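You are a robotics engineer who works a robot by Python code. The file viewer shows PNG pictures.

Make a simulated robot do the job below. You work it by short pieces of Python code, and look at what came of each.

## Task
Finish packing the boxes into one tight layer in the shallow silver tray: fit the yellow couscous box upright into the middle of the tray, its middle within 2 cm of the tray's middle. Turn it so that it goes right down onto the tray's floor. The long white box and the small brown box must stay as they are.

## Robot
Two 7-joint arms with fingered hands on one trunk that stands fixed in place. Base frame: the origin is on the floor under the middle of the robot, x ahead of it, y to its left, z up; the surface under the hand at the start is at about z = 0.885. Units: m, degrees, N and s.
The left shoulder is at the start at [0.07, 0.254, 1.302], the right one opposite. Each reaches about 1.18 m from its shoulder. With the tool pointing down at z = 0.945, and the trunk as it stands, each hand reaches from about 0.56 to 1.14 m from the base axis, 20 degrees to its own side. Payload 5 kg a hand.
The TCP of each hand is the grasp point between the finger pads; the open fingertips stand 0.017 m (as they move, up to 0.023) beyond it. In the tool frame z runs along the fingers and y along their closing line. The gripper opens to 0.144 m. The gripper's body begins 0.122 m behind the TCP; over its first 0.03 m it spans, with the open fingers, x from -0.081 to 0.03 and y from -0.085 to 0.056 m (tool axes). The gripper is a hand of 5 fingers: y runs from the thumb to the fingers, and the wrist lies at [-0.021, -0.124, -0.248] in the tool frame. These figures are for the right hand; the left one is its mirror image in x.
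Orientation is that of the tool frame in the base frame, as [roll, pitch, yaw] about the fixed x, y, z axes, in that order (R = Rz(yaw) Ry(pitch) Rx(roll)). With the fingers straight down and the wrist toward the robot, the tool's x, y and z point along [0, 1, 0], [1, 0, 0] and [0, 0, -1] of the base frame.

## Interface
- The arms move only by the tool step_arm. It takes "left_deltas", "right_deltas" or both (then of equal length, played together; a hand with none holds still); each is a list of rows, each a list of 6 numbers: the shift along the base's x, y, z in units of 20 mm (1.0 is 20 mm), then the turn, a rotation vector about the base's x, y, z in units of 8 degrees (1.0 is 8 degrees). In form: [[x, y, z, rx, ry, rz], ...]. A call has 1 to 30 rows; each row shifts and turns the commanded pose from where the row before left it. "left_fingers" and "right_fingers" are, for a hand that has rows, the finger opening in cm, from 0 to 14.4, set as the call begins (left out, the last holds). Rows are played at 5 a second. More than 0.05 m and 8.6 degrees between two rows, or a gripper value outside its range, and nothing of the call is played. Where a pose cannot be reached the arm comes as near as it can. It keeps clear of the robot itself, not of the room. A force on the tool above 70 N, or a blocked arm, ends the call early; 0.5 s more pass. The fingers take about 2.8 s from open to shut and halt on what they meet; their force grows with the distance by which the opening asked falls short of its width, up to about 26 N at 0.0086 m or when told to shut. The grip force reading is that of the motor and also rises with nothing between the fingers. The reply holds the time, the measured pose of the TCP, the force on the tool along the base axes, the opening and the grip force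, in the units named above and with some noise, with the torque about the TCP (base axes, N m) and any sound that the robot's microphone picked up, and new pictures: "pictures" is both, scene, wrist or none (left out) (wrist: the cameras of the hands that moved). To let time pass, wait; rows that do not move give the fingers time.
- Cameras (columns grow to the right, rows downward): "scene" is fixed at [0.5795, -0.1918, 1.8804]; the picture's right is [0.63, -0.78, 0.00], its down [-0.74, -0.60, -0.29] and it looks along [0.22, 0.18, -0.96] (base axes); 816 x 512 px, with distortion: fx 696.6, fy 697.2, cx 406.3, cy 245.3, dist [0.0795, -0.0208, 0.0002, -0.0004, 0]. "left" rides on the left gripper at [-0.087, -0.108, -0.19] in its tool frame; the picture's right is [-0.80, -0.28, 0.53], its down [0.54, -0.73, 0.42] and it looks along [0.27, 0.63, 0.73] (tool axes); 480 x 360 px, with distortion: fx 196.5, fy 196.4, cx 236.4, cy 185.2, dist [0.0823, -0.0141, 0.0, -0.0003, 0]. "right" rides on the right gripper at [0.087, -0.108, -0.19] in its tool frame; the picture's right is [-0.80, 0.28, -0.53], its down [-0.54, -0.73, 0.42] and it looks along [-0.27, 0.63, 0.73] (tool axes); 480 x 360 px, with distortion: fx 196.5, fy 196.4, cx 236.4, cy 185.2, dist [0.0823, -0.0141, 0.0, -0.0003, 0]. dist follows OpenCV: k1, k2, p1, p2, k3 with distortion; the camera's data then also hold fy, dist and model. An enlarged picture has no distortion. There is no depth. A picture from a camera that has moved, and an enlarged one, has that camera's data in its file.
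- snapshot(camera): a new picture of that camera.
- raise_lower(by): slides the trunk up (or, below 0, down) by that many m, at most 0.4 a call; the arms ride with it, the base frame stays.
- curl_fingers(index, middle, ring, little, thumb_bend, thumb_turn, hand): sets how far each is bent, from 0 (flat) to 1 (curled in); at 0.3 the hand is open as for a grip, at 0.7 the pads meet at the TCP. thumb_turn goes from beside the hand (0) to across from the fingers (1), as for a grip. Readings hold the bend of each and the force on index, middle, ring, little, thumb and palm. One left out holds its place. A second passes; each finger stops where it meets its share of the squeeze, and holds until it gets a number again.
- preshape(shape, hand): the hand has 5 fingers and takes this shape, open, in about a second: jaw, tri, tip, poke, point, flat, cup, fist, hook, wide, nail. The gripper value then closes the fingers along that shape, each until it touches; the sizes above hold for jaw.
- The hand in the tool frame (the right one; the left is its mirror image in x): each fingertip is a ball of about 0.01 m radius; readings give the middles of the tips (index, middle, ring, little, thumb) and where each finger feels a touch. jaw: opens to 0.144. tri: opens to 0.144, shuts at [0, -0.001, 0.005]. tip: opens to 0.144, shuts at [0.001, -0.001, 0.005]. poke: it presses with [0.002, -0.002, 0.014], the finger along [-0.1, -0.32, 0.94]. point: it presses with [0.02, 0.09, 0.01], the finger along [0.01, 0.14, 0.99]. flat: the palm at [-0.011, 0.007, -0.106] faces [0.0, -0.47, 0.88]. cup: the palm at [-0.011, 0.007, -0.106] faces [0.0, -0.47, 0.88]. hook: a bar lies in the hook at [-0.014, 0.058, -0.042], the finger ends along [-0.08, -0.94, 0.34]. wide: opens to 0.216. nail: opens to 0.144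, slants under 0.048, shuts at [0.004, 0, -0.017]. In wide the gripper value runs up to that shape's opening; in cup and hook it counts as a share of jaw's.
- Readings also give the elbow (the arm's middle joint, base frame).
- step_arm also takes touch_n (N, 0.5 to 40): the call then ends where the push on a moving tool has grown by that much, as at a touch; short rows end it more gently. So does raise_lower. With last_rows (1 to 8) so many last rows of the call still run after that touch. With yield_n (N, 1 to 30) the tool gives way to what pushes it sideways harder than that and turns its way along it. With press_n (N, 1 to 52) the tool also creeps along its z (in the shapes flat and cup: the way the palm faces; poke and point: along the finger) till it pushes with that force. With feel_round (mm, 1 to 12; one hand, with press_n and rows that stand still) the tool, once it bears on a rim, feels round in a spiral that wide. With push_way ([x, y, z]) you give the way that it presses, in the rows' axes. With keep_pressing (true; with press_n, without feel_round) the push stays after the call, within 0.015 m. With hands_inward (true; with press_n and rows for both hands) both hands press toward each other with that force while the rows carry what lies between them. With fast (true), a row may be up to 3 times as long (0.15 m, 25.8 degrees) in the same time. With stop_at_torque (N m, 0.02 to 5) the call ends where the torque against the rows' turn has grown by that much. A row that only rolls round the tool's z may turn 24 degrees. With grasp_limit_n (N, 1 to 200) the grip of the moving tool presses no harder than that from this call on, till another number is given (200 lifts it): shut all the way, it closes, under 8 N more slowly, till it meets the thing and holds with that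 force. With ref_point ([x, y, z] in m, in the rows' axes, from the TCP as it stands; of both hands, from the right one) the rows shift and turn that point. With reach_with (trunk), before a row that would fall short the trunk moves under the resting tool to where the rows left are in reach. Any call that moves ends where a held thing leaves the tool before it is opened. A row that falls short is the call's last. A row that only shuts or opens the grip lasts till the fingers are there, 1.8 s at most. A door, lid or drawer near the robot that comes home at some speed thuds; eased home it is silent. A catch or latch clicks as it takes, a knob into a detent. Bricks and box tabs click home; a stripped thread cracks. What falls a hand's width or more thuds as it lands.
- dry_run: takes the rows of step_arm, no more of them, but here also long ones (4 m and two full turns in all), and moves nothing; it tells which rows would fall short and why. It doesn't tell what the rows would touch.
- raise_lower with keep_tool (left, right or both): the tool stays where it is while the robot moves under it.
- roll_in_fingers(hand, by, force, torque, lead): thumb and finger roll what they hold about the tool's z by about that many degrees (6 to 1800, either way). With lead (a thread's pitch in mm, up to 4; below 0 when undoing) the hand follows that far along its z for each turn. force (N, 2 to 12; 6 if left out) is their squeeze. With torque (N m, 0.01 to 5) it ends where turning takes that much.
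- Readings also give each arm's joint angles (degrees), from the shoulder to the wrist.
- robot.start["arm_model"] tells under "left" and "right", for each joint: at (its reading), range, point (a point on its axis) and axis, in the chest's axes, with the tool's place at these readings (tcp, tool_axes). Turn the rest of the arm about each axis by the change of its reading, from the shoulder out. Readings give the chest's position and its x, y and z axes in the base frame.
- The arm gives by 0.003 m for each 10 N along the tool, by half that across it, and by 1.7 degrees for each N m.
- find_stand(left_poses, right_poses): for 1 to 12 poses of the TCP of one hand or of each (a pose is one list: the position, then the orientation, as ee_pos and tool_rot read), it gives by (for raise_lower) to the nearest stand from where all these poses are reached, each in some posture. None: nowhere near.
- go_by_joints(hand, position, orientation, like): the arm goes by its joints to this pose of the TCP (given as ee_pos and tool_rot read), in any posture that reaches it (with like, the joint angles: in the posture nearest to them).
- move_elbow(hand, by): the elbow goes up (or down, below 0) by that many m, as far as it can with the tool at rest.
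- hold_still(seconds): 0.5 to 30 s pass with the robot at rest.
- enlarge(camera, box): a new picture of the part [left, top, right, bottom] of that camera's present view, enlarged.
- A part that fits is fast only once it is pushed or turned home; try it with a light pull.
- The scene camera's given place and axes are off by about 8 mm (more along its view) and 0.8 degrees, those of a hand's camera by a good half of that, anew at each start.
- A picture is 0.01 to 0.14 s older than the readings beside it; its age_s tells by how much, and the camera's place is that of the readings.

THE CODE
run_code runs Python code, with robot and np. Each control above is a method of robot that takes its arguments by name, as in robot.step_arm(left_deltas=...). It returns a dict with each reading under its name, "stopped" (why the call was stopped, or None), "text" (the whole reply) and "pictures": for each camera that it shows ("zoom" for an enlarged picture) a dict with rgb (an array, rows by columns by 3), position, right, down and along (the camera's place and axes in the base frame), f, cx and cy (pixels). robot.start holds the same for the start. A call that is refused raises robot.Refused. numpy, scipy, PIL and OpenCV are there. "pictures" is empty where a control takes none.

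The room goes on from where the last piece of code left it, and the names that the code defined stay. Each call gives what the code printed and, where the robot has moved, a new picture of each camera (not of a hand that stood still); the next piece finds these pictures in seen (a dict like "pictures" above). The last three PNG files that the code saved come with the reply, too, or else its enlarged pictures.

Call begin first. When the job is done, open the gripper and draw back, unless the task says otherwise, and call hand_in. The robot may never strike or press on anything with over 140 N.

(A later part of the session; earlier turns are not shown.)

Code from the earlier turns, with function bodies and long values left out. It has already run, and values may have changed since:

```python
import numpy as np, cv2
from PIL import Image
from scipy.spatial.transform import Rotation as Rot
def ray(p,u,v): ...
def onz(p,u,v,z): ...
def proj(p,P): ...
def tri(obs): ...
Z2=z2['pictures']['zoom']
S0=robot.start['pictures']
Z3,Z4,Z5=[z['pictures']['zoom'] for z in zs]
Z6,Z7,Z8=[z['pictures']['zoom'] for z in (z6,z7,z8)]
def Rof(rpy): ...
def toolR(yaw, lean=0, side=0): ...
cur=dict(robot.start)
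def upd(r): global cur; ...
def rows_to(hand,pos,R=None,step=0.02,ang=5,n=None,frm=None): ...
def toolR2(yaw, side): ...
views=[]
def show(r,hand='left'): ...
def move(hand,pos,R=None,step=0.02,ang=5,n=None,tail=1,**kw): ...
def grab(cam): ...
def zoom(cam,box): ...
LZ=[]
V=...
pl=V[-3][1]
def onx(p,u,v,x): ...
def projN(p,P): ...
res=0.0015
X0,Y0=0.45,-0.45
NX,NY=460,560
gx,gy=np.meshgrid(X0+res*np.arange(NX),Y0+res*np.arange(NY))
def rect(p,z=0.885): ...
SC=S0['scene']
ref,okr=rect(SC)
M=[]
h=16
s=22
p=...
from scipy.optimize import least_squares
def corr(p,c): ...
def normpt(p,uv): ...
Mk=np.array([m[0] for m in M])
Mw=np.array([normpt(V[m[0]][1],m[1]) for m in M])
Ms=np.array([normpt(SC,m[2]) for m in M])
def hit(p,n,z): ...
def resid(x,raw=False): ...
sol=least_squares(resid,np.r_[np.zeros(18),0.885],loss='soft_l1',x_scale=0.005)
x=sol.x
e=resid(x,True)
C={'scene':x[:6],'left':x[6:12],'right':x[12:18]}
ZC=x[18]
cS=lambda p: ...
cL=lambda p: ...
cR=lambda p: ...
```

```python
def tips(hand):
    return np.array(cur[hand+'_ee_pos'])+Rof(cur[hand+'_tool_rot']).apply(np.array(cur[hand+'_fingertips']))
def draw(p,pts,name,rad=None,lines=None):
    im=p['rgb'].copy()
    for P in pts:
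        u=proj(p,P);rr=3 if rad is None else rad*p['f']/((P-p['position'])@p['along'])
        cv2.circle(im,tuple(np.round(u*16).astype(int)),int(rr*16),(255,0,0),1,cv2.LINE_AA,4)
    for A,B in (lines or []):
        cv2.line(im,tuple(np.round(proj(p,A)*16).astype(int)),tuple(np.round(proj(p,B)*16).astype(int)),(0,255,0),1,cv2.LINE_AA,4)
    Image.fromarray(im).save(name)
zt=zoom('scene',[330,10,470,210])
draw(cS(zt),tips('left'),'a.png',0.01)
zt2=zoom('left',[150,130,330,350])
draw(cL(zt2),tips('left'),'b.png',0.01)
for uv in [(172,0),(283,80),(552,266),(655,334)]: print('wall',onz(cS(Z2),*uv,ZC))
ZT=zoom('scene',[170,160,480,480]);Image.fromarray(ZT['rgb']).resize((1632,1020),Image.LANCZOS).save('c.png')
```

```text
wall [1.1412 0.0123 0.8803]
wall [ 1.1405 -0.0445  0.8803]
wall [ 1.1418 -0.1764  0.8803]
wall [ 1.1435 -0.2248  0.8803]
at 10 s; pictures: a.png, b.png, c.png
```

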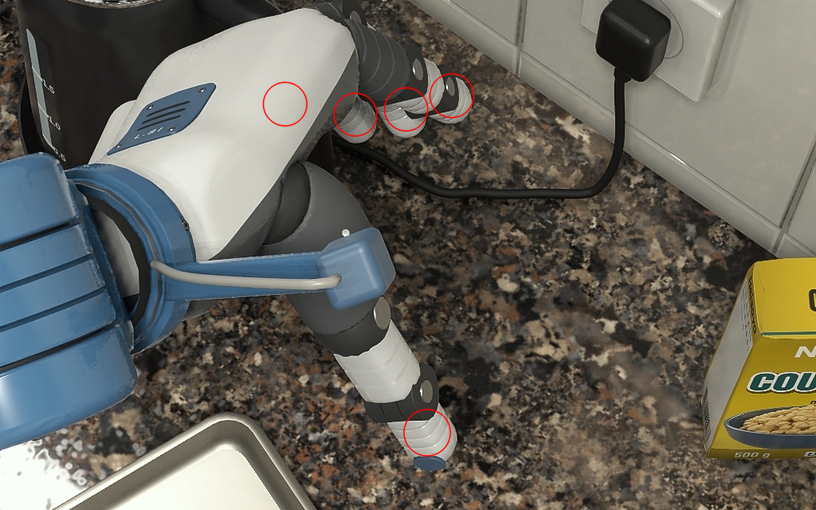

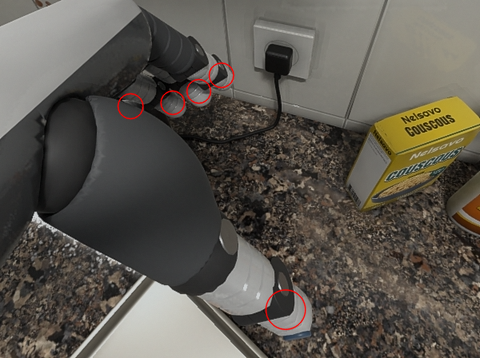

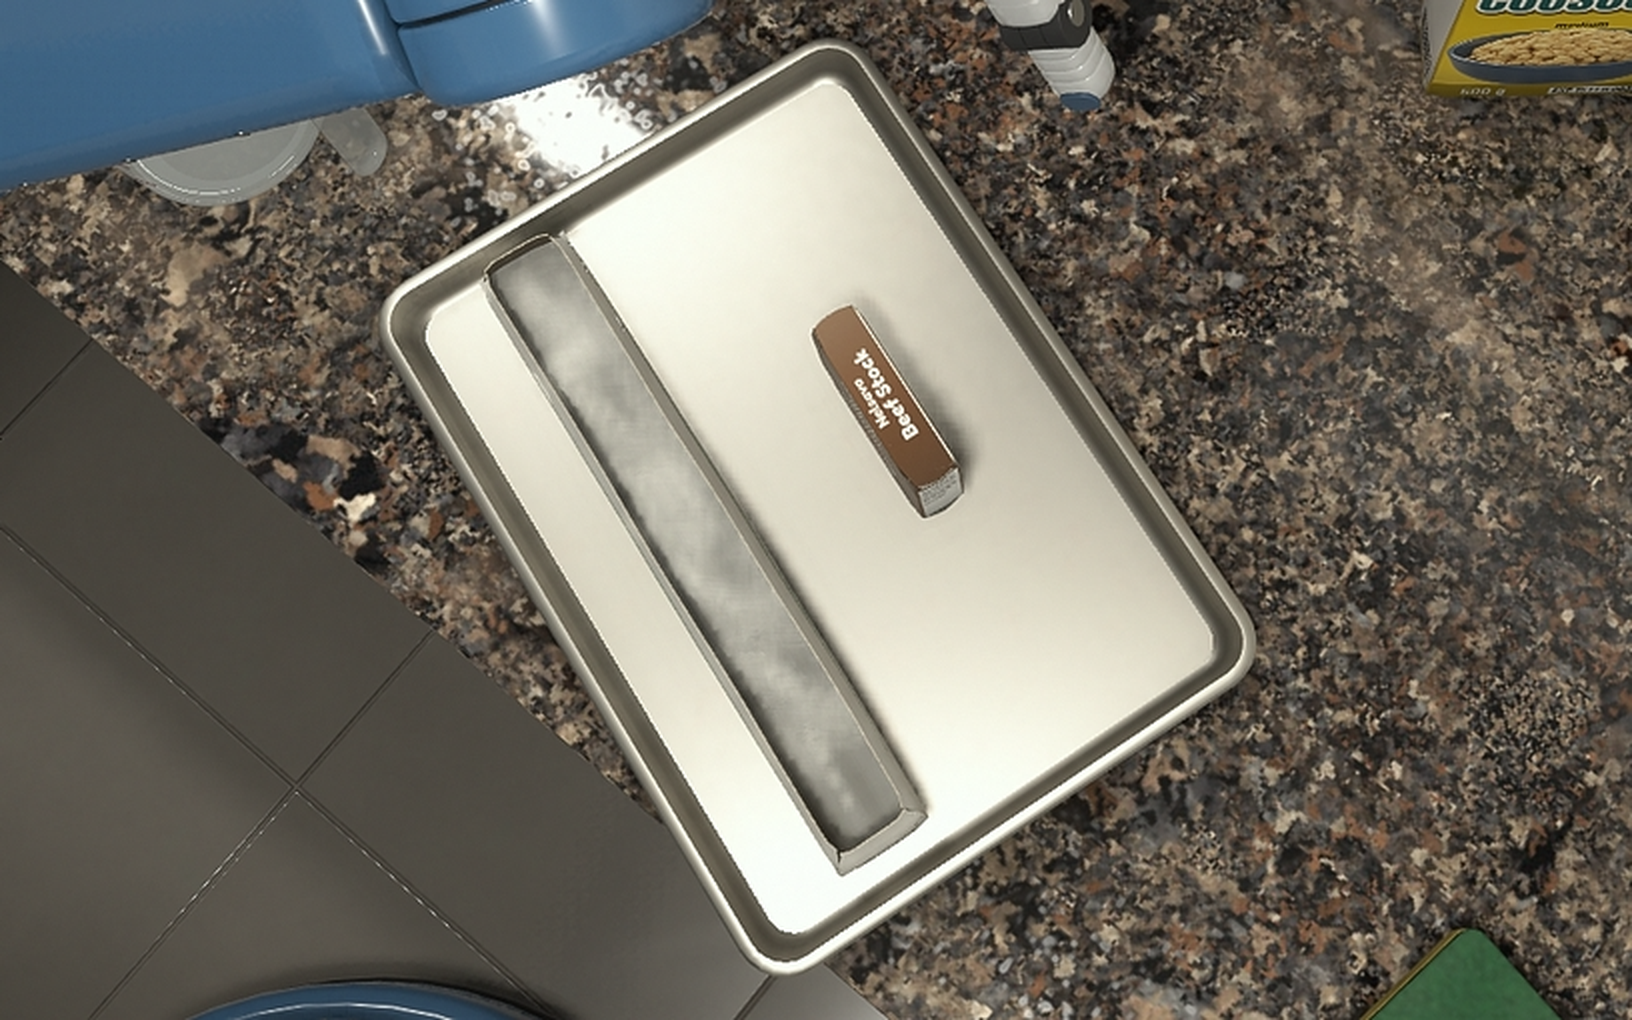

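```python
T=cS(ZT);ZF=ZC+0.002
def line2(pts,z): return [onz(T,u/2,v/2,z)[:2] for u,v in pts]
def inter(a,b):
    t=np.linalg.solve(np.stack([a[1]-a[0],b[0]-b[1]],1),b[0]-a[0]);return a[0]+t[0]*(a[1]-a[0])
# floor edges
E=[line2([(430,352),(765,917)],ZF),line2([(820,925),(1196,679)],ZF),line2([(1209,625),(851,97)],ZF),line2([(800,90),(445,298)],ZF)]
K=np.array([inter(E[i],E[(i+1)%4]) for i in range(4)]);print(K,K.mean(0))
E2=[line2([(385,345),(742,953)],0.905),line2([(806,968),(1235,686)],0.905),line2([(1250,618),(866,57)],0.905),line2([(808,47),(396,288)],0.905)]
K2=np.array([inter(E2[i],E2[(i+1)%4]) for i in range(4)]);print(K2,K2.mean(0))
TC=(K.mean(0)+K2.mean(0))/2
dl=(K[3]-K[0])+(K[2]-K[1]);dl/=np.linalg.norm(dl);dn=np.array([dl[1],-dl[0]]);print(TC,dl,np.degrees(np.arctan2(dn[1],dn[0])))
ab=lambda P:np.array([(P[:2]-TC)@dn,(P[:2]-TC)@dl])
print('white bottom edge',ab(onz(cS(Z6),311,93,ZF)),ab(onz(cS(Z6),578,508,ZF)),ab(onz(cS(Z7),350,0,ZF)),ab(onz(cS(Z7),527,316,ZF)))
print('white top edge',ab(onz(cS(Z6),318,140,0.9285)),ab(onz(cS(Z7),407,160,0.9285)))
print('brown top',[ab(onz(cS(Z3),*uv,0.95)) for uv in [(256,141),(418,394),(318,103),(480,352)]],'bottom',ab(onz(cS(Z3),432,442,ZF)),ab(onz(cS(Z3),254,152,0.94)))
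```

```text
[[ 0.5119 -0.1107]
 [ 0.7312 -0.1837]
 [ 0.8325  0.1366]
 [ 0.6148  0.2079]] [0.6726 0.0125]
[[ 0.4951 -0.1188]
 [ 0.7402 -0.2004]
 [ 0.8476  0.1399]
 [ 0.6043  0.2189]] [0.6718 0.0099]
[0.6722 0.0112] [0.3043 0.9526] -17.71733451559739
white bottom edge [-0.034   0.1678] [-0.0322  0.0251] [-0.0301 -0.0631] [-0.0344 -0.1527]
white top edge [-0.0386  0.1373] [-0.0385 -0.11  ]
brown top [array([0.0349, 0.044 ]), array([ 0.0344, -0.0394]), array([0.0547, 0.044 ]), array([ 0.0544, -0.0389])] bottom [ 0.0347 -0.04  ] [0.0334 0.0445]
at 10 s; pictures: none, as the robot has not moved
```

```python
r=upd(robot.preshape(shape='tri',hand='left'));print(r['left_fingertips'],r['left_bend'])
r=upd(robot.step_arm(left_deltas=[[0]*6]*6,left_fingers=8.5));show(r);print(r['left_fingertips'])
BC=np.array([1.056,-0.1197]);BY=40.2
for side in [30,35]:
    RG=toolR2(BY,side);zt_=RG.as_matrix()[:,2]
    G=np.array([*BC,1.022]);PG=G-0.09*zt_
    rows=rows_to('left',PG,RG,n=3)+rows_to('left',G,RG,n=3,frm=(PG,RG))+rows_to('left',G+[-0.005,0.005,0.03],RG,n=1,frm=(G,RG))+rows_to('left',G+[-0.06,0.06,0.06],RG,n=2,frm=(G+[-0.005,0.005,0.03],RG))
    print(side,PG,robot.dry_run(left_deltas=rows)['text'])
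```

```text
[[-0.0121, 0.0813, 0.0052], [0.0126, 0.0813, 0.0064], [0.0348, -0.0103, -0.0741], [0.052, -0.0128, -0.0807], [0.0003, -0.0835, 0.0022]] [0.31, 0.3, 0.93, 0.93, 0.31, 0.97]
stopped None | pos [0.8807, 0.0317, 1.1704] rot [-179.9, 30.1, 128.3] F [-0.2, -0.2, 0.0] T [0.02, 0.02, 0.01] w 0.0849 gf 0.1 elbow [0.4591, 0.3504, 1.1405] q [54.9, 14.9, -41.4, 98.2, 14.3, -96.7, 89.1]
[[-0.012, 0.0516, 0.0061], [0.0132, 0.0521, 0.0065], [0.0352, -0.0101, -0.079], [0.0508, -0.0125, -0.0882], [0.0002, -0.0529, 0.004]]
30 [ 1.027  -0.0853  1.0999] every row is in reach
left fingertips at the last pose, as now bent (base frame): [[1.044, -0.036, 1.083], [1.03, -0.02, 1.07], [0.943, -0.013, 1.133], [0.929, -0.001, 1.132], [0.957, -0.096, 1.078]]
35 [ 1.0227 -0.0803  1.0957] every row is in reach
left fingertips at the last pose, as now bent (base frame): [[1.044, -0.036, 1.084], [1.031, -0.02, 1.07], [0.94, -0.01, 1.126], [0.926, 0.003, 1.125], [0.957, -0.096, 1.079]]
at 14 s; pictures: scene, left
```

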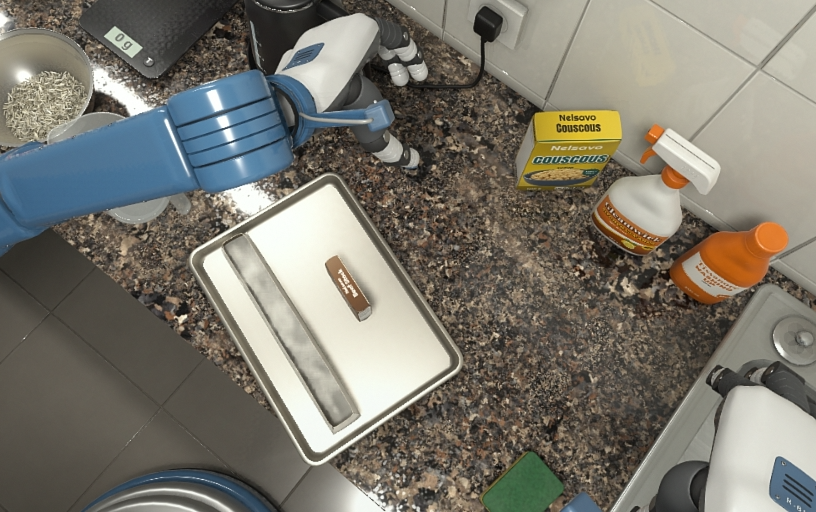

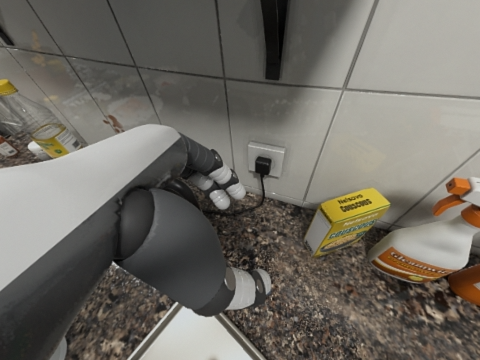

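```python
r=upd(robot.preshape(shape='jaw',hand='left'))
r=upd(robot.step_arm(left_deltas=[[0]*6]*6,left_fingers=8.5));print(r['left_fingertips'])
RG=toolR2(BY,30);zt_=RG.as_matrix()[:,2]
wdir=np.array([-np.sin(np.radians(BY)),np.cos(np.radians(BY)),0])
G=np.array([*BC,1.020])+0.005*wdir;PG=G-0.095*zt_
move('left',PG,RG,step=0.012,touch_n=6)
za=zoom('left',[200,160,400,350])
zb=zoom('scene',[470,30,700,220])
```

```text
[[-0.0083, 0.0517, 0.006], [0.015, 0.0522, 0.0062], [0.04, 0.0529, 0.0004], [0.0595, 0.0541, -0.016], [-0.0003, -0.0538, 0.0051]]
stopped None | pos [1.022, -0.0792, 1.1026] rot [180.0, 30.1, 130.4] F [0.2, 0.8, 0.0] T [0.01, 0.01, -0.04] w 0.0853 gf 0.0 elbow [0.5024, 0.2163, 1.2034] q [64.4, -1.3, -47.8, 59.2, 9.3, -76.1, 92.4]
at 26 s; pictures: scene, left, 075_zoom.png, 076_zoom.png
```

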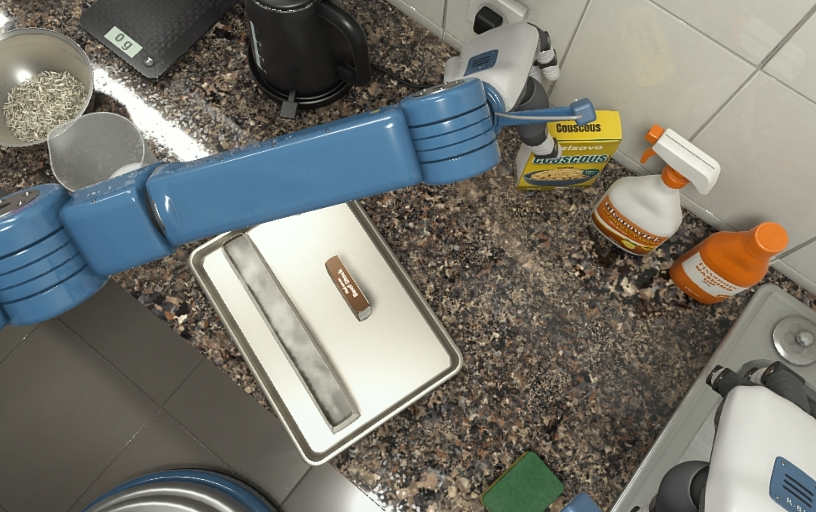

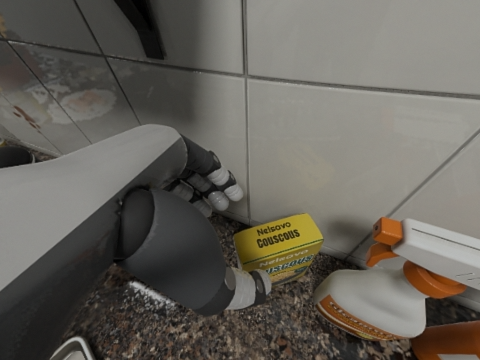

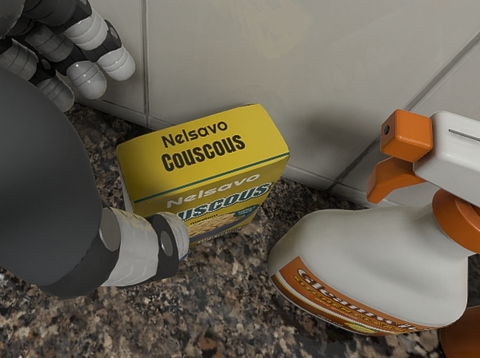

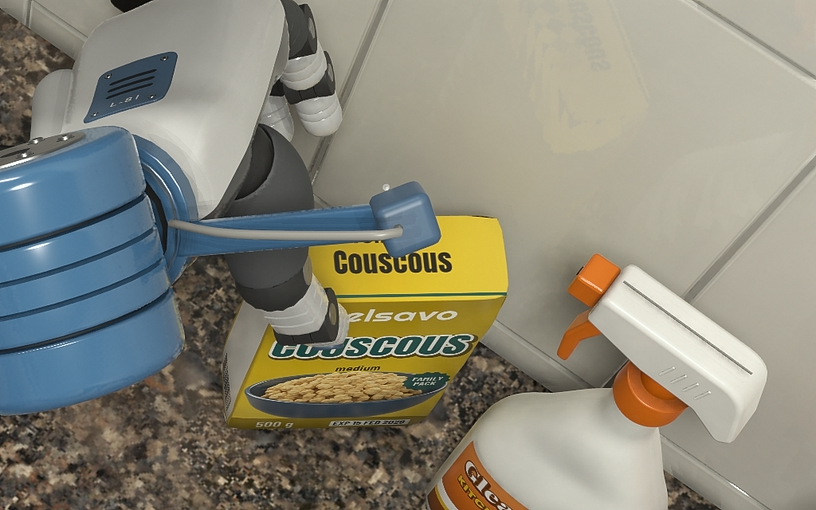

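```python
pts=[]
for a,b,c in [((254,91),(112,38),(116,147)),((578,84),(297,101),(260,103)),((590,197),(308,143),(290,153)),((262,202),(119,85),(133,205))]:
    X,e=tri([(cS(Z2),*a),(cR(Z5),*b),(cL(za),*c)]);print(X,e);pts.append(X)
print(np.mean(pts,0))
if np.linalg.norm(np.mean(pts,0)[:2]-BC)<0.004:
    move('left',G,RG,step=0.008,touch_n=3)
    za=zoom('left',[170,140,400,340])
    zb=zoom('scene',[470,50,700,240])
```

```text
[ 1.034  -0.0655  1.0516] [array([-0.8,  4.2]), array([-1.5, -1. ]), array([ 1., -2.])]
[ 1.1065 -0.1489  1.0514] [array([-1.5,  3.1]), array([-1.7,  0. ]), array([ 1.6, -2.1])]
[ 1.0741 -0.1751  1.0524] [array([-1.7,  1. ]), array([-1.4,  0.1]), array([ 2. , -1.2])]
[ 1.0021 -0.0918  1.0526] [array([-0.3,  3.5]), array([-1.3, -1.1]), array([ 0.7, -1.7])]
[ 1.0542 -0.1203  1.052 ]
stopped None | pos [1.0526, -0.1179, 1.0215] rot [179.9, 30.0, 130.3] F [-0.1, 0.1, 0.7] T [0.0, 0.02, 0.02] w 0.0853 gf 0.0 elbow [0.518, 0.1766, 1.2567] q [73.0, -5.3, -72.3, 38.9, 25.5, -60.0, 104.0]
at 30 s; pictures: scene, left, 080_zoom.png, 081_zoom.png
```

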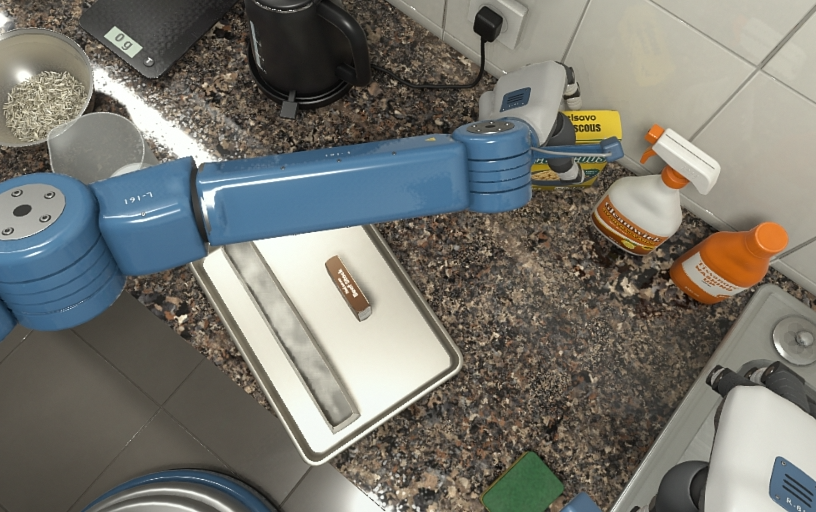

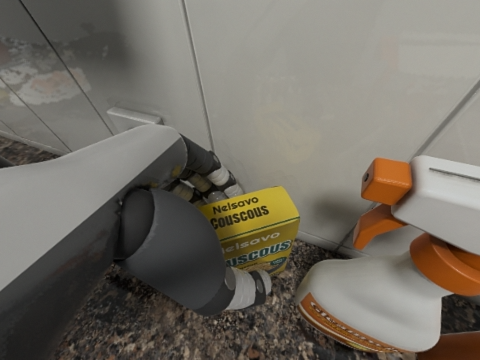

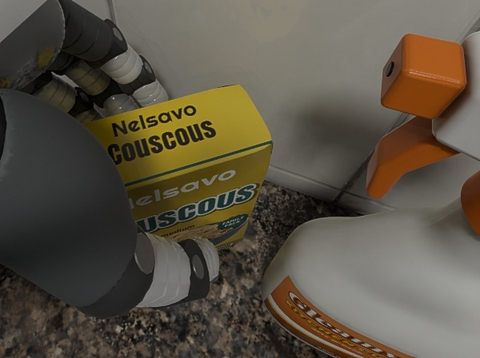

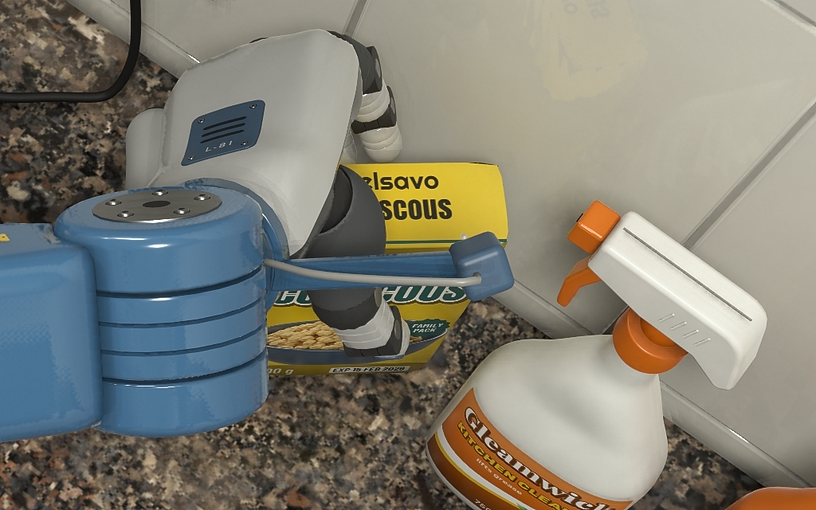

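```python
r=upd(robot.step_arm(left_deltas=[[0]*6]*5,left_fingers=5.5));show(r)
r=upd(robot.step_arm(left_deltas=[[0]*6]*12,left_fingers=0,grasp_limit_n=18));print(r['text'])
za=zoom('left',[170,140,400,340])
zb=zoom('scene',[470,50,700,240])
```

```text
stopped None | pos [1.0538, -0.1197, 1.0205] rot [179.9, 30.0, 130.3] F [-0.2, 0.4, -0.9] T [0.01, 0.01, 0.0] w 0.0549 gf 0.0 elbow [0.5168, 0.1778, 1.257] q [73.0, -5.4, -72.3, 38.8, 25.5, -60.0, 104.0]
clock: 36.1
left_ee_pos: [1.0532, -0.1182, 1.0203]
left_tool_rot: [179.7, 29.9, 130.1]
left_force: [1.2, -0.5, 0.2]
left_mean force: [1.11, 0.1, 0.27]
left_ft_torque: [0.03, -0.08, -0.04]
left_width: 0.0414
left_finger_force: 17.7
left_shape: jaw
left_bend: [0.59, 0.58, 0.59, 0.61, 0.58, 1.0]
left_finger forces: [10.1, 4.2, 2.5, 0.6, 16.1, 0.0]
left_fingertips: [[-0.0079, 0.0301, 0.0059], [0.0167, 0.0305, 0.0053], [0.0391, 0.0308, -0.0001], [0.0606, 0.0291, -0.0169], [-0.0005, -0.0333, 0.0033]]
left_touch: [[-0.0072, 0.0231, 0.0066], [0.0165, 0.0236, 0.0054], [0.0393, 0.0223, 0.0003], [0.0571, 0.0231, -0.015], [0.0, -0.0235, 0.0037]]
left_joint angles: [72.9, -5.2, -72.4, 39.2, 25.3, -60.1, 104.0]
left_elbow: [0.519, 0.1791, 1.256]
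right_ee_pos: [0.7402, -0.3873, 1.239]
right_tool_rot: [-180.0, -0.1, 90.0]
right_force: [-0.3, 0.7, 0.0]
right_mean force: [-0.03, 0.13, 0.09]
right_ft_torque: [-0.04, 0.01, -0.01]
right_width: 0.1437
right_finger_force: 0.1
right_shape: jaw
right_bend: [0.3, 0.3, 0.3, 0.3, 0.3, 0.97]
right_finger forces: [0.0, 0.1, 0.1, 0.0, 0.0, 0.0]
right_fingertips: [[0.009, 0.081, 0.0055], [-0.0154, 0.0818, 0.0061], [-0.0393, 0.0827, -0.0007], [-0.0612, 0.0803, -0.0265], [0.0004, -0.0825, 0.0032]]
right_joint angles: [51.8, 49.3, -22.1, 111.1, 52.0, -100.8, 30.6]
right_elbow: [0.3374, -0.6017, 1.2131]
left joints allow a turn about the tool's z of: [60.0, -10.0]
trunk travel left (down, up): [-0.48, 0.46]
chest position: [0.0104, -0.0035, 1.3818]
chest axes: [[1.0, 0.0, -0.0068], [0.0, 1.0, 0.0025], [0.0068, -0.0025, 1.0]]
at 36 s; pictures: scene, left, 085_zoom.png, 086_zoom.png
```

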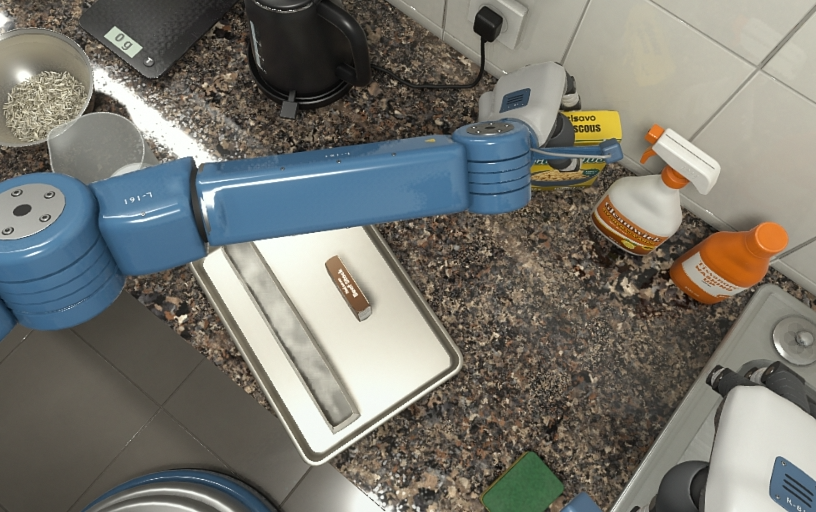

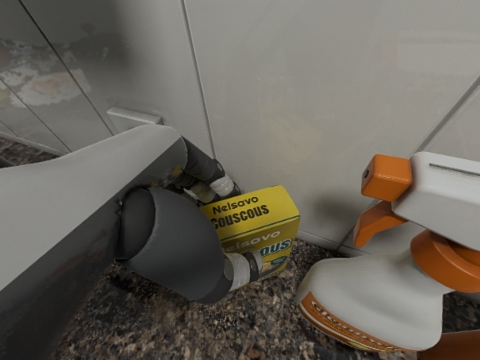

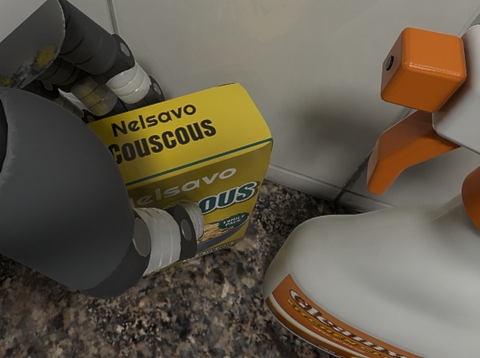

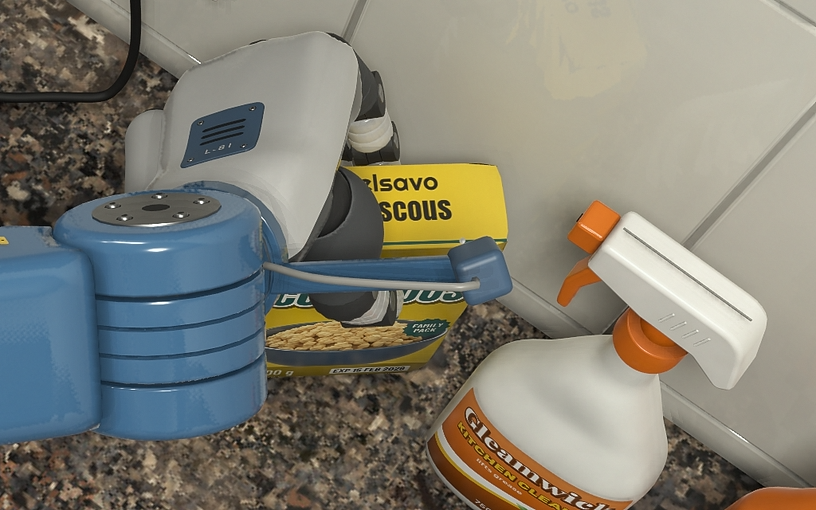

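```python
Pg=np.array(cur['left_ee_pos']);Rg=Rof(cur['left_tool_rot']);zg=za
move('left',Pg+[-0.004,0.005,0.025],None,step=0.005,tail=4)
print(cur['left_mean force'],cur['left_finger forces'],cur['left_touch'])
za=zoom('left',[170,140,400,340])
zc=zoom('right',[80,30,230,170])
```

```text
stopped None | pos [1.0487, -0.1136, 1.0434] rot [179.9, 29.8, 130.3] F [-0.4, -0.1, -5.3] T [-0.02, 0.01, -0.01] w 0.0407 gf 18.3 elbow [0.5244, 0.2004, 1.2839] q [76.7, -2.4, -79.7, 43.6, 32.4, -61.7, 107.2]
[0.09, -0.26, -5.29] [8.9, 3.9, 2.8, 0.5, 16.0, 0.1] [[-0.0079, 0.0229, 0.0064], [0.0159, 0.0231, 0.0047], [0.0384, 0.0239, 0.0], [0.056, 0.023, -0.016], [-0.0001, -0.0251, 0.0042]]
at 38 s; pictures: scene, left, 090_zoom.png, 091_zoom.png
```

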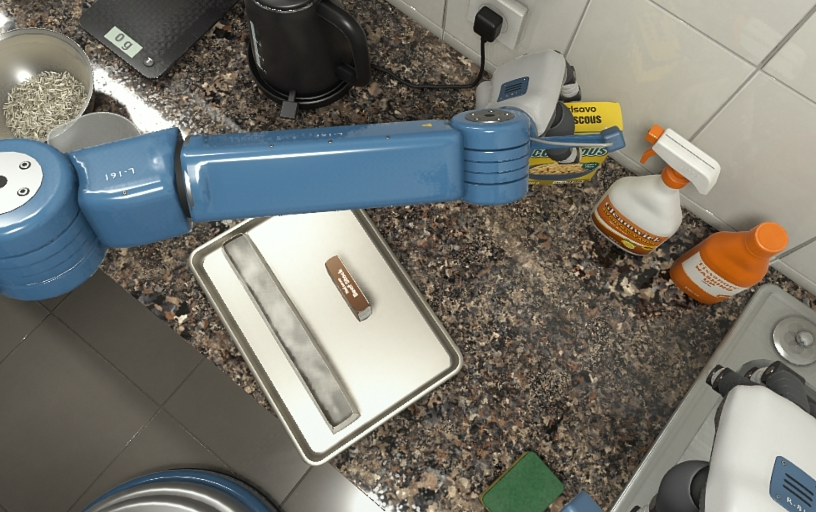

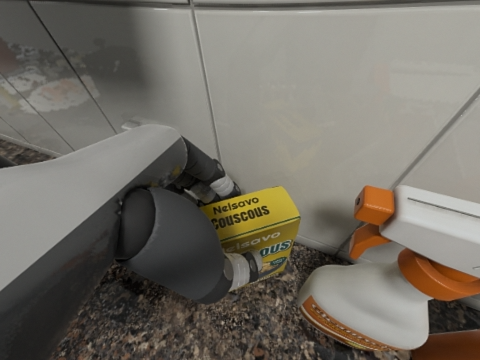

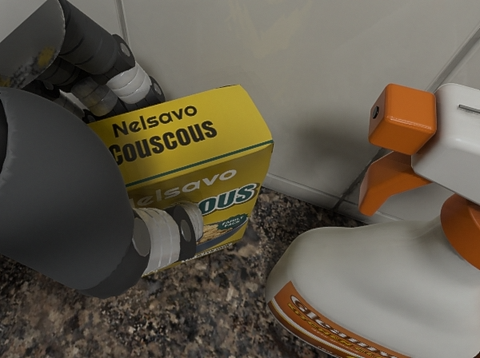

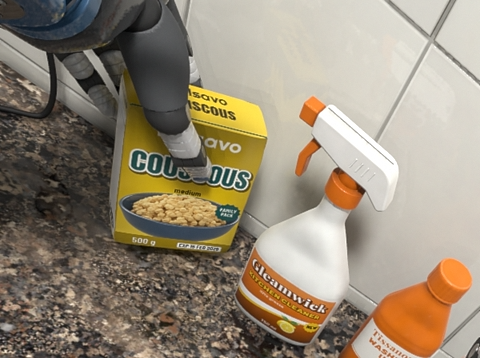

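```python
move('left',[0.96,-0.06,1.10],RG,step=0.012)
PY=-17.7
RP=toolR2(PY,30)
move('left',[0.82,0.0,1.14],RP,step=0.012,ang=3,tail=3)
print(cur['left_finger forces'],cur['left_touch'])
za=zoom('left',[170,140,400,340])
```

```text
stopped None | pos [0.9598, -0.0594, 1.1017] rot [179.9, 29.8, 130.3] F [0.2, -0.1, -4.9] T [0.01, 0.0, 0.01] w 0.0413 gf 18.0 elbow [0.5235, 0.3315, 1.2943] q [78.2, 13.8, -80.3, 76.4, 33.4, -77.0, 115.5]
stopped None | pos [0.8207, 0.0014, 1.139] rot [-179.8, 30.3, 72.2] F [1.3, -0.1, -5.3] T [0.0, -0.02, -0.03] w 0.0409 gf 17.8 elbow [0.4583, 0.5094, 1.312] q [78.1, 36.9, -77.5, 92.8, 77.9, -49.1, 47.8]
[9.5, 3.6, 2.3, 0.7, 15.9, 0.0] [[-0.0069, 0.0225, 0.0063], [0.0151, 0.0226, 0.0048], [0.039, 0.0215, -0.0011], [0.0567, 0.0218, -0.0147], [0.0, -0.0256, 0.0038]]
at 46 s; pictures: scene, left, 097_zoom.png
```

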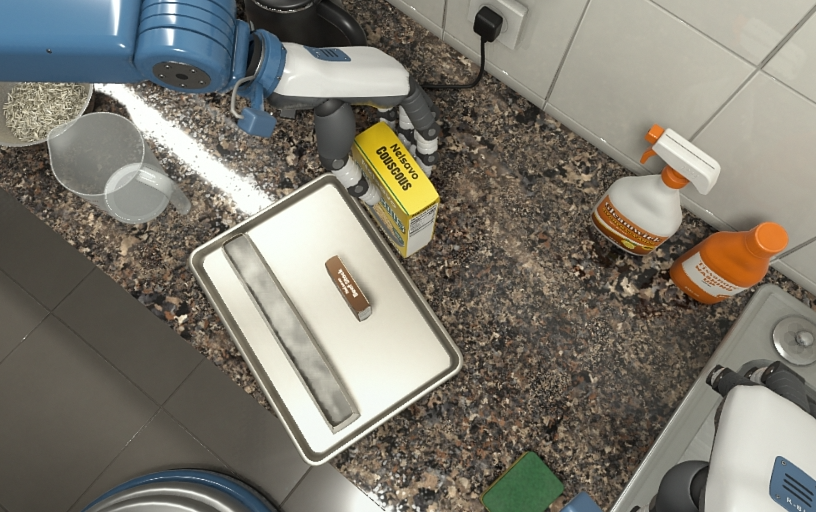

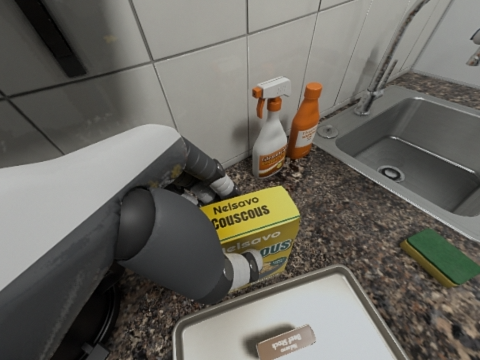

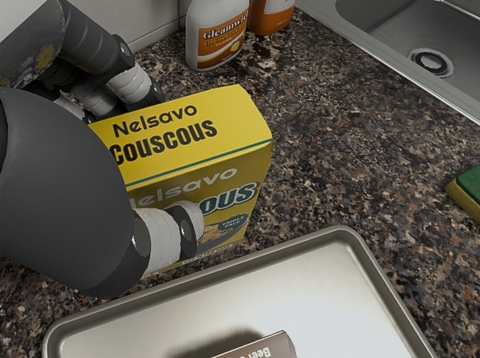

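```python
TGT=TC+0.0015*dn+0.0023*dl
move('left',[*TGT,1.125],RP,step=0.01,tail=4)
def boxpts():
    # the box as it stood at the grasp, carried along with the tool
    t=np.array([np.cos(np.radians(BY)),np.sin(np.radians(BY)),0]);c=np.array([1.0542,-0.1203,0])
    P=np.array([c+a*0.0205*t+b*0.0552*wdir+[0,0,z] for z in (1.051,0.882) for a,b in [(-1,-1),(1,-1),(1,1),(-1,1)]])
    return np.array(cur['left_ee_pos'])+(Rof(cur['left_tool_rot'])*Rg.inv()).apply(P-Pg)
def edges(P): return [(P[i],P[(i+1)%4]) for i in range(4)]+[(P[4+i],P[4+(i+1)%4]) for i in range(4)]+[(P[i],P[i+4]) for i in range(4)]
P=boxpts();print([ab(p) for p in P],P[:,2])
zb=zoom('scene',[200,170,440,380]);draw(cS(zb),[],'a.png',lines=edges(P))
za=zoom('left',[170,160,400,360]);draw(cL(za),[],'b.png',lines=edges(P))
```

```text
stopped None | pos [0.6712, 0.0139, 1.1263] rot [179.8, 29.9, 72.1] F [0.4, 0.1, -5.0] T [0.02, -0.01, -0.02] w 0.0403 gf 17.9 elbow [0.401, 0.5789, 1.301] q [75.1, 47.8, -78.4, 118.0, 64.6, -51.0, 66.4]
[array([-0.0229, -0.0551]), array([ 0.018 , -0.0552]), array([0.0183, 0.0552]), array([-0.0227,  0.0553]), array([-0.0232, -0.0551]), array([ 0.0178, -0.0552]), array([0.018 , 0.0552]), array([-0.023 ,  0.0553])] [1.157 1.157 1.157 1.157 0.988 0.988 0.988 0.988]
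at 50 s; pictures: scene, left, a.png, b.png
```

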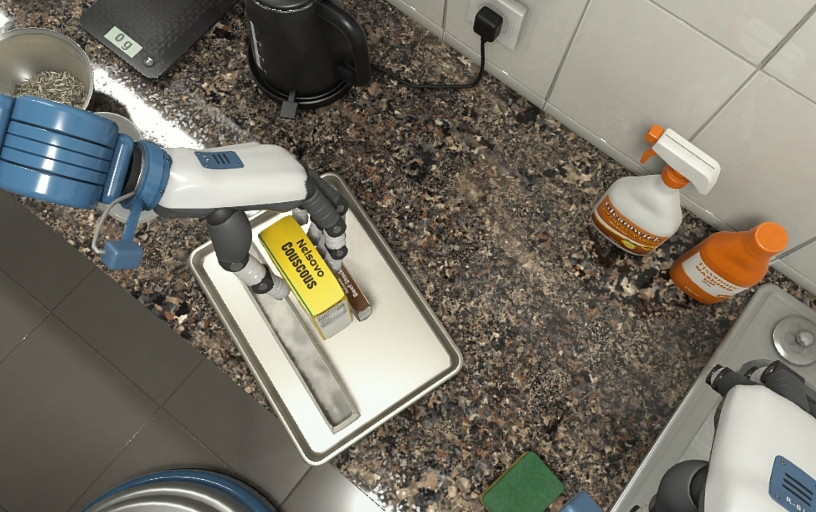

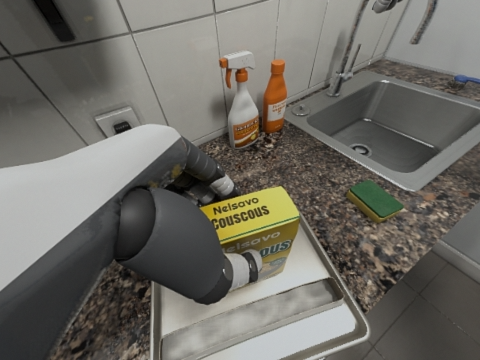

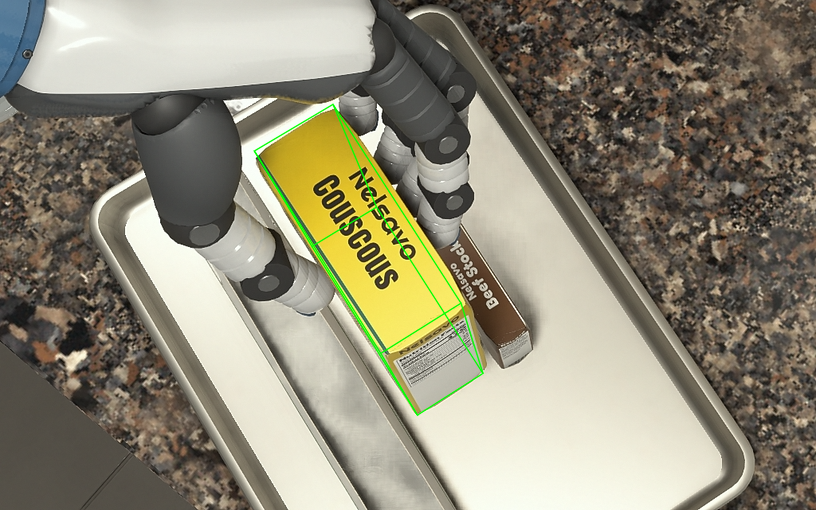

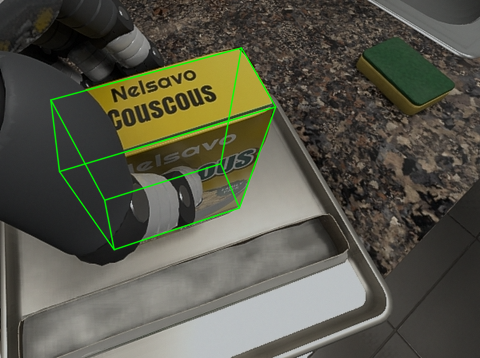

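```python
move('left',[*TGT,1.10],RP,step=0.008,tail=3)
P=boxpts();print([ab(p) for p in P[4:]],P[4:,2])
move('left',[*TGT,1.05],RP,step=0.005,tail=3,touch_n=2.5)
P=boxpts();print([ab(p) for p in P[4:]],P[4:,2])
zb=zoom('scene',[230,200,410,370]);draw(cS(zb),[],'a.png',lines=edges(P))
```

```text
stopped None | pos [0.6748, 0.0132, 1.0987] rot [179.8, 29.9, 72.1] F [0.1, 0.0, -5.1] T [0.0, -0.03, -0.02] w 0.0403 gf 17.9 elbow [0.4003, 0.5748, 1.2897] q [73.4, 47.5, -79.7, 117.0, 62.5, -49.1, 66.3]
[array([-0.0196, -0.0547]), array([ 0.0214, -0.0548]), array([0.0217, 0.0556]), array([-0.0193,  0.0557])] [0.9604 0.9604 0.9604 0.9604]
stopped None | pos [0.6758, 0.0124, 1.0505] rot [-180.0, 30.1, 72.6] F [0.0, -0.5, -5.6] T [-0.01, -0.02, 0.05] w 0.0409 gf 18.5 elbow [0.3934, 0.5731, 1.2704] q [69.5, 47.0, -81.3, 115.3, 58.3, -46.0, 66.6]
[array([-0.0184, -0.0558]), array([ 0.0226, -0.0556]), array([0.0221, 0.0548]), array([-0.0189,  0.0546])] [0.9125 0.9123 0.9119 0.9121]
at 55 s; pictures: scene, left, a.png
```

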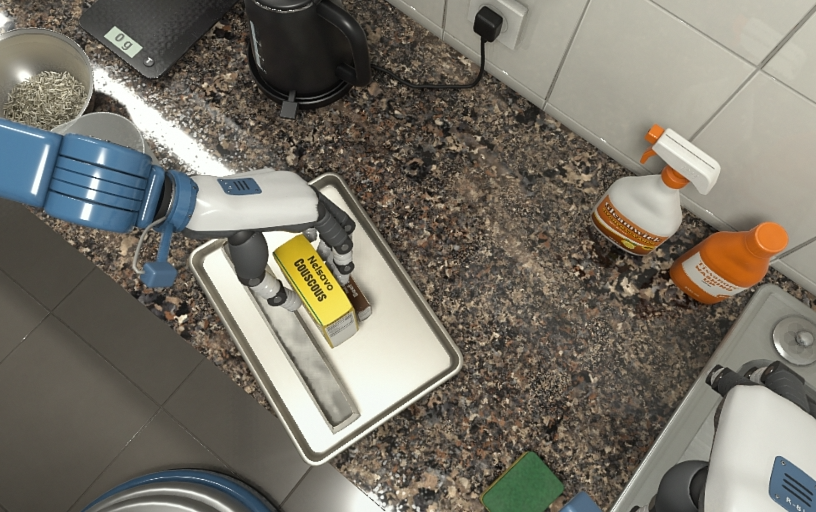

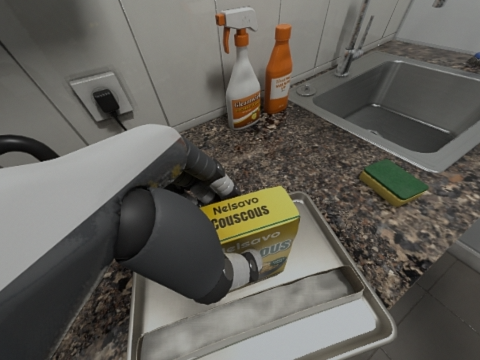

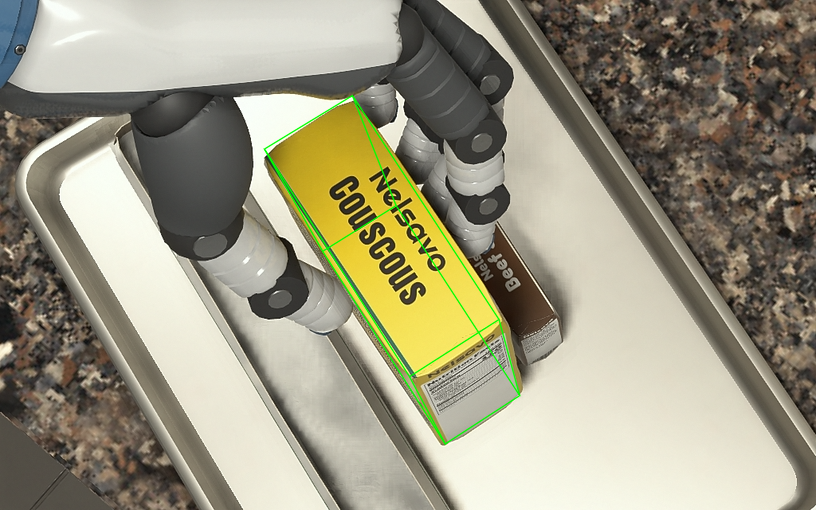

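```python
T2=TGT-0.001*dn
move('left',[*T2,1.028],RP,step=0.005,tail=2,touch_n=2.5)
r=upd(robot.step_arm(left_deltas=[[0,0,-0.05,0,0,0]]*14,touch_n=4));show(r)
r=upd(robot.hold_still(seconds=1));show(r);print(r.get('left_mean force'),r['left_finger forces'])
P=boxpts();print([ab(p) for p in P[4:]],P[4:,2])
zb=zoom('scene',[230,200,410,370])
```

```text
stopped None | pos [0.6743, 0.0135, 1.0291] rot [-180.0, 30.1, 72.6] F [-0.4, 0.4, -4.5] T [0.02, -0.01, 0.01] w 0.0405 gf 17.9 elbow [0.3884, 0.5701, 1.2554] q [67.5, 46.9, -81.7, 114.7, 56.3, -44.7, 66.6]
stopped stopped in row 8 (left hand): the force on the tool changed by as much as was asked; the commanded pose now lies on the row's line, as far along as the tool got | pos [0.6741, 0.0138, 1.0244] rot [-179.8, 30.2, 72.1] F [0.2, 0.2, -3.5] T [-0.08, 0.0, -0.03] w 0.0405 gf 18.1 elbow [0.3885, 0.5731, 1.2528] q [67.3, 46.9, -81.8, 114.3, 56.9, -44.2, 65.6]
stopped None | pos [0.6736, 0.014, 1.0243] rot [-179.9, 30.2, 72.0] F [-0.5, -0.4, -3.7] T [-0.1, 0.0, 0.02] w 0.0405 gf 18.0 elbow [0.3896, 0.5749, 1.2558] q [67.2, 46.9, -81.7, 114.4, 56.7, -44.2, 65.7]
[-0.04, 0.54, -3.42] [9.5, 3.7, 2.3, 0.8, 16.1, 0.0]
[array([-0.0218, -0.0549]), array([ 0.0192, -0.0552]), array([0.0199, 0.0552]), array([-0.0211,  0.0555])] [0.8864 0.8862 0.8856 0.8859]
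at 59 s; pictures: scene, left, 114_zoom.png
```

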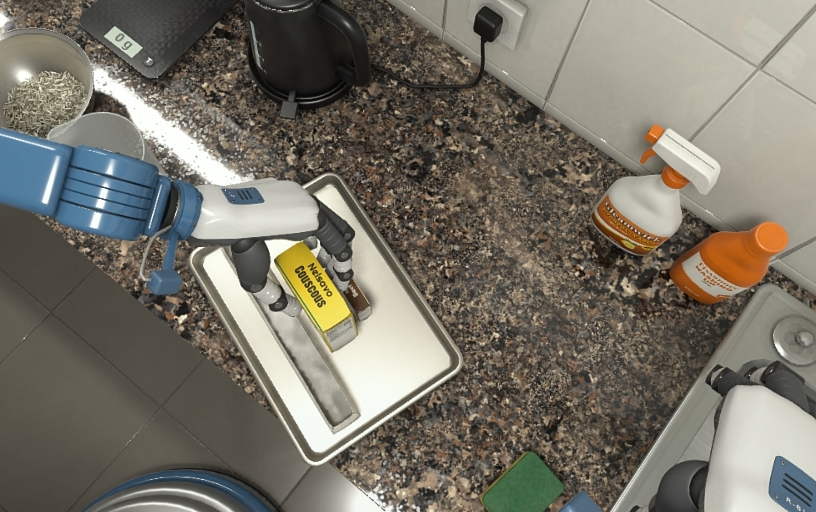

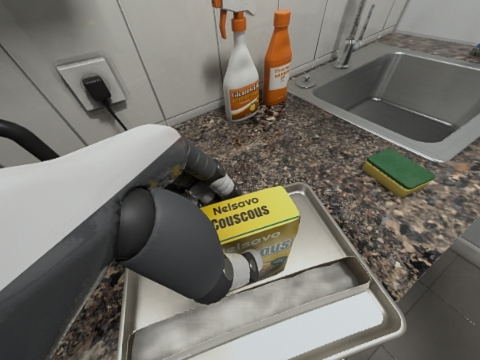

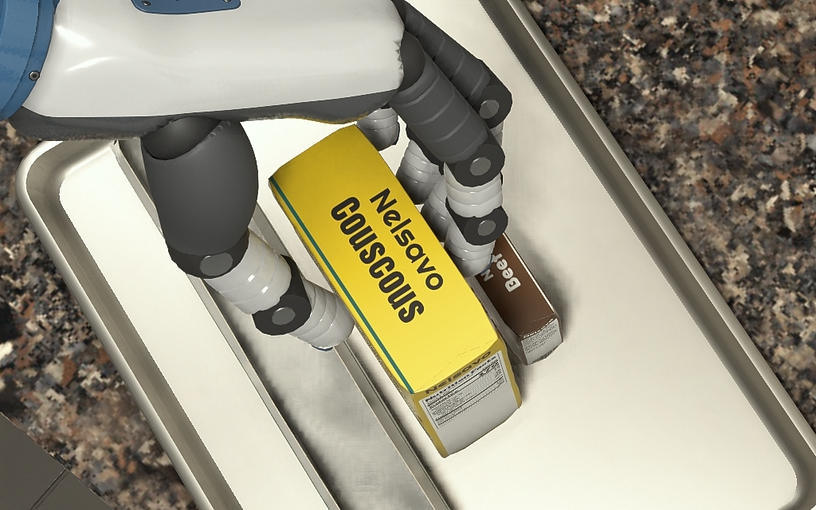

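```python
for i in range(4):
    r=upd(robot.step_arm(left_deltas=[[0,0,-0.04,0,0,0]]+[[0]*6]*4));show(r);print(r['left_mean force'])
    if r['left_mean force'][2]>-0.6: break
```

```text
stopped None | pos [0.6736, 0.0139, 1.0243] rot [-179.9, 30.2, 72.0] F [-0.2, 0.1, -3.9] T [-0.07, 0.02, 0.01] w 0.0405 gf 18.0 elbow [0.3896, 0.5749, 1.2558] q [67.2, 46.9, -81.7, 114.4, 56.7, -44.2, 65.7]
[-0.31, 0.53, -3.37]
stopped None | pos [0.6736, 0.0136, 1.0241] rot [-179.9, 30.1, 72.0] F [-0.5, 2.1, -1.0] T [-0.02, -0.06, 0.0] w 0.0407 gf 17.2 elbow [0.3911, 0.5711, 1.2543] q [67.1, 46.9, -81.7, 114.4, 56.5, -44.2, 65.8]
[0.1, 1.18, -1.28]
stopped None | pos [0.6721, 0.0124, 1.0248] rot [-180.0, 30.0, 72.0] F [0.1, 0.4, 1.6] T [-0.05, -0.06, -0.06] w 0.0404 gf 18.0 elbow [0.3886, 0.5712, 1.2527] q [67.1, 46.9, -81.7, 114.4, 56.4, -44.2, 65.7]
[-0.65, -0.04, 0.91]
at 63 s; pictures: scene
```

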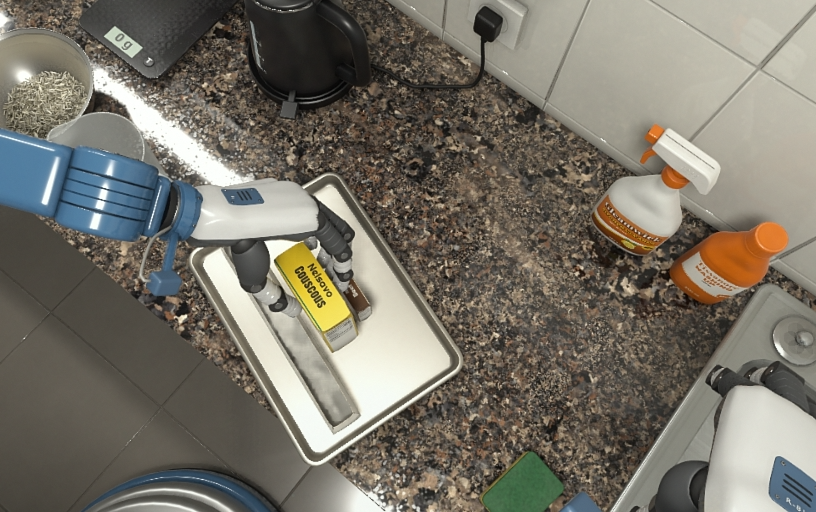

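```python
r=upd(robot.step_arm(left_deltas=[[0]*6]*6,left_fingers=5.0));show(r);print(r['left_finger forces'])
r=upd(robot.step_arm(left_deltas=[[0]*6]*6,left_fingers=9.0));show(r);print(r['left_finger forces'])
zb=zoom('scene',[230,200,410,370])
```

```text
stopped None | pos [0.6726, 0.0144, 1.0239] rot [-179.7, 30.1, 72.2] F [0.0, -0.1, 0.9] T [0.02, 0.0, -0.01] w 0.0491 gf 0.1 elbow [0.3927, 0.5739, 1.2549] q [67.1, 47.0, -81.7, 114.4, 56.8, -44.3, 65.6]
[0.0, 0.1, 0.0, 0.0, 0.1, 0.0]
stopped None | pos [0.6726, 0.0145, 1.0239] rot [-179.7, 30.1, 72.2] F [0.6, 0.7, -0.1] T [-0.02, 0.04, 0.0] w 0.0912 gf 0.1 elbow [0.3927, 0.5739, 1.2549] q [67.1, 47.0, -81.7, 114.4, 56.8, -44.3, 65.6]
[0.0, 0.0, 0.1, 0.0, 0.0, 0.0]
at 68 s; pictures: scene, left, 122_zoom.png
```

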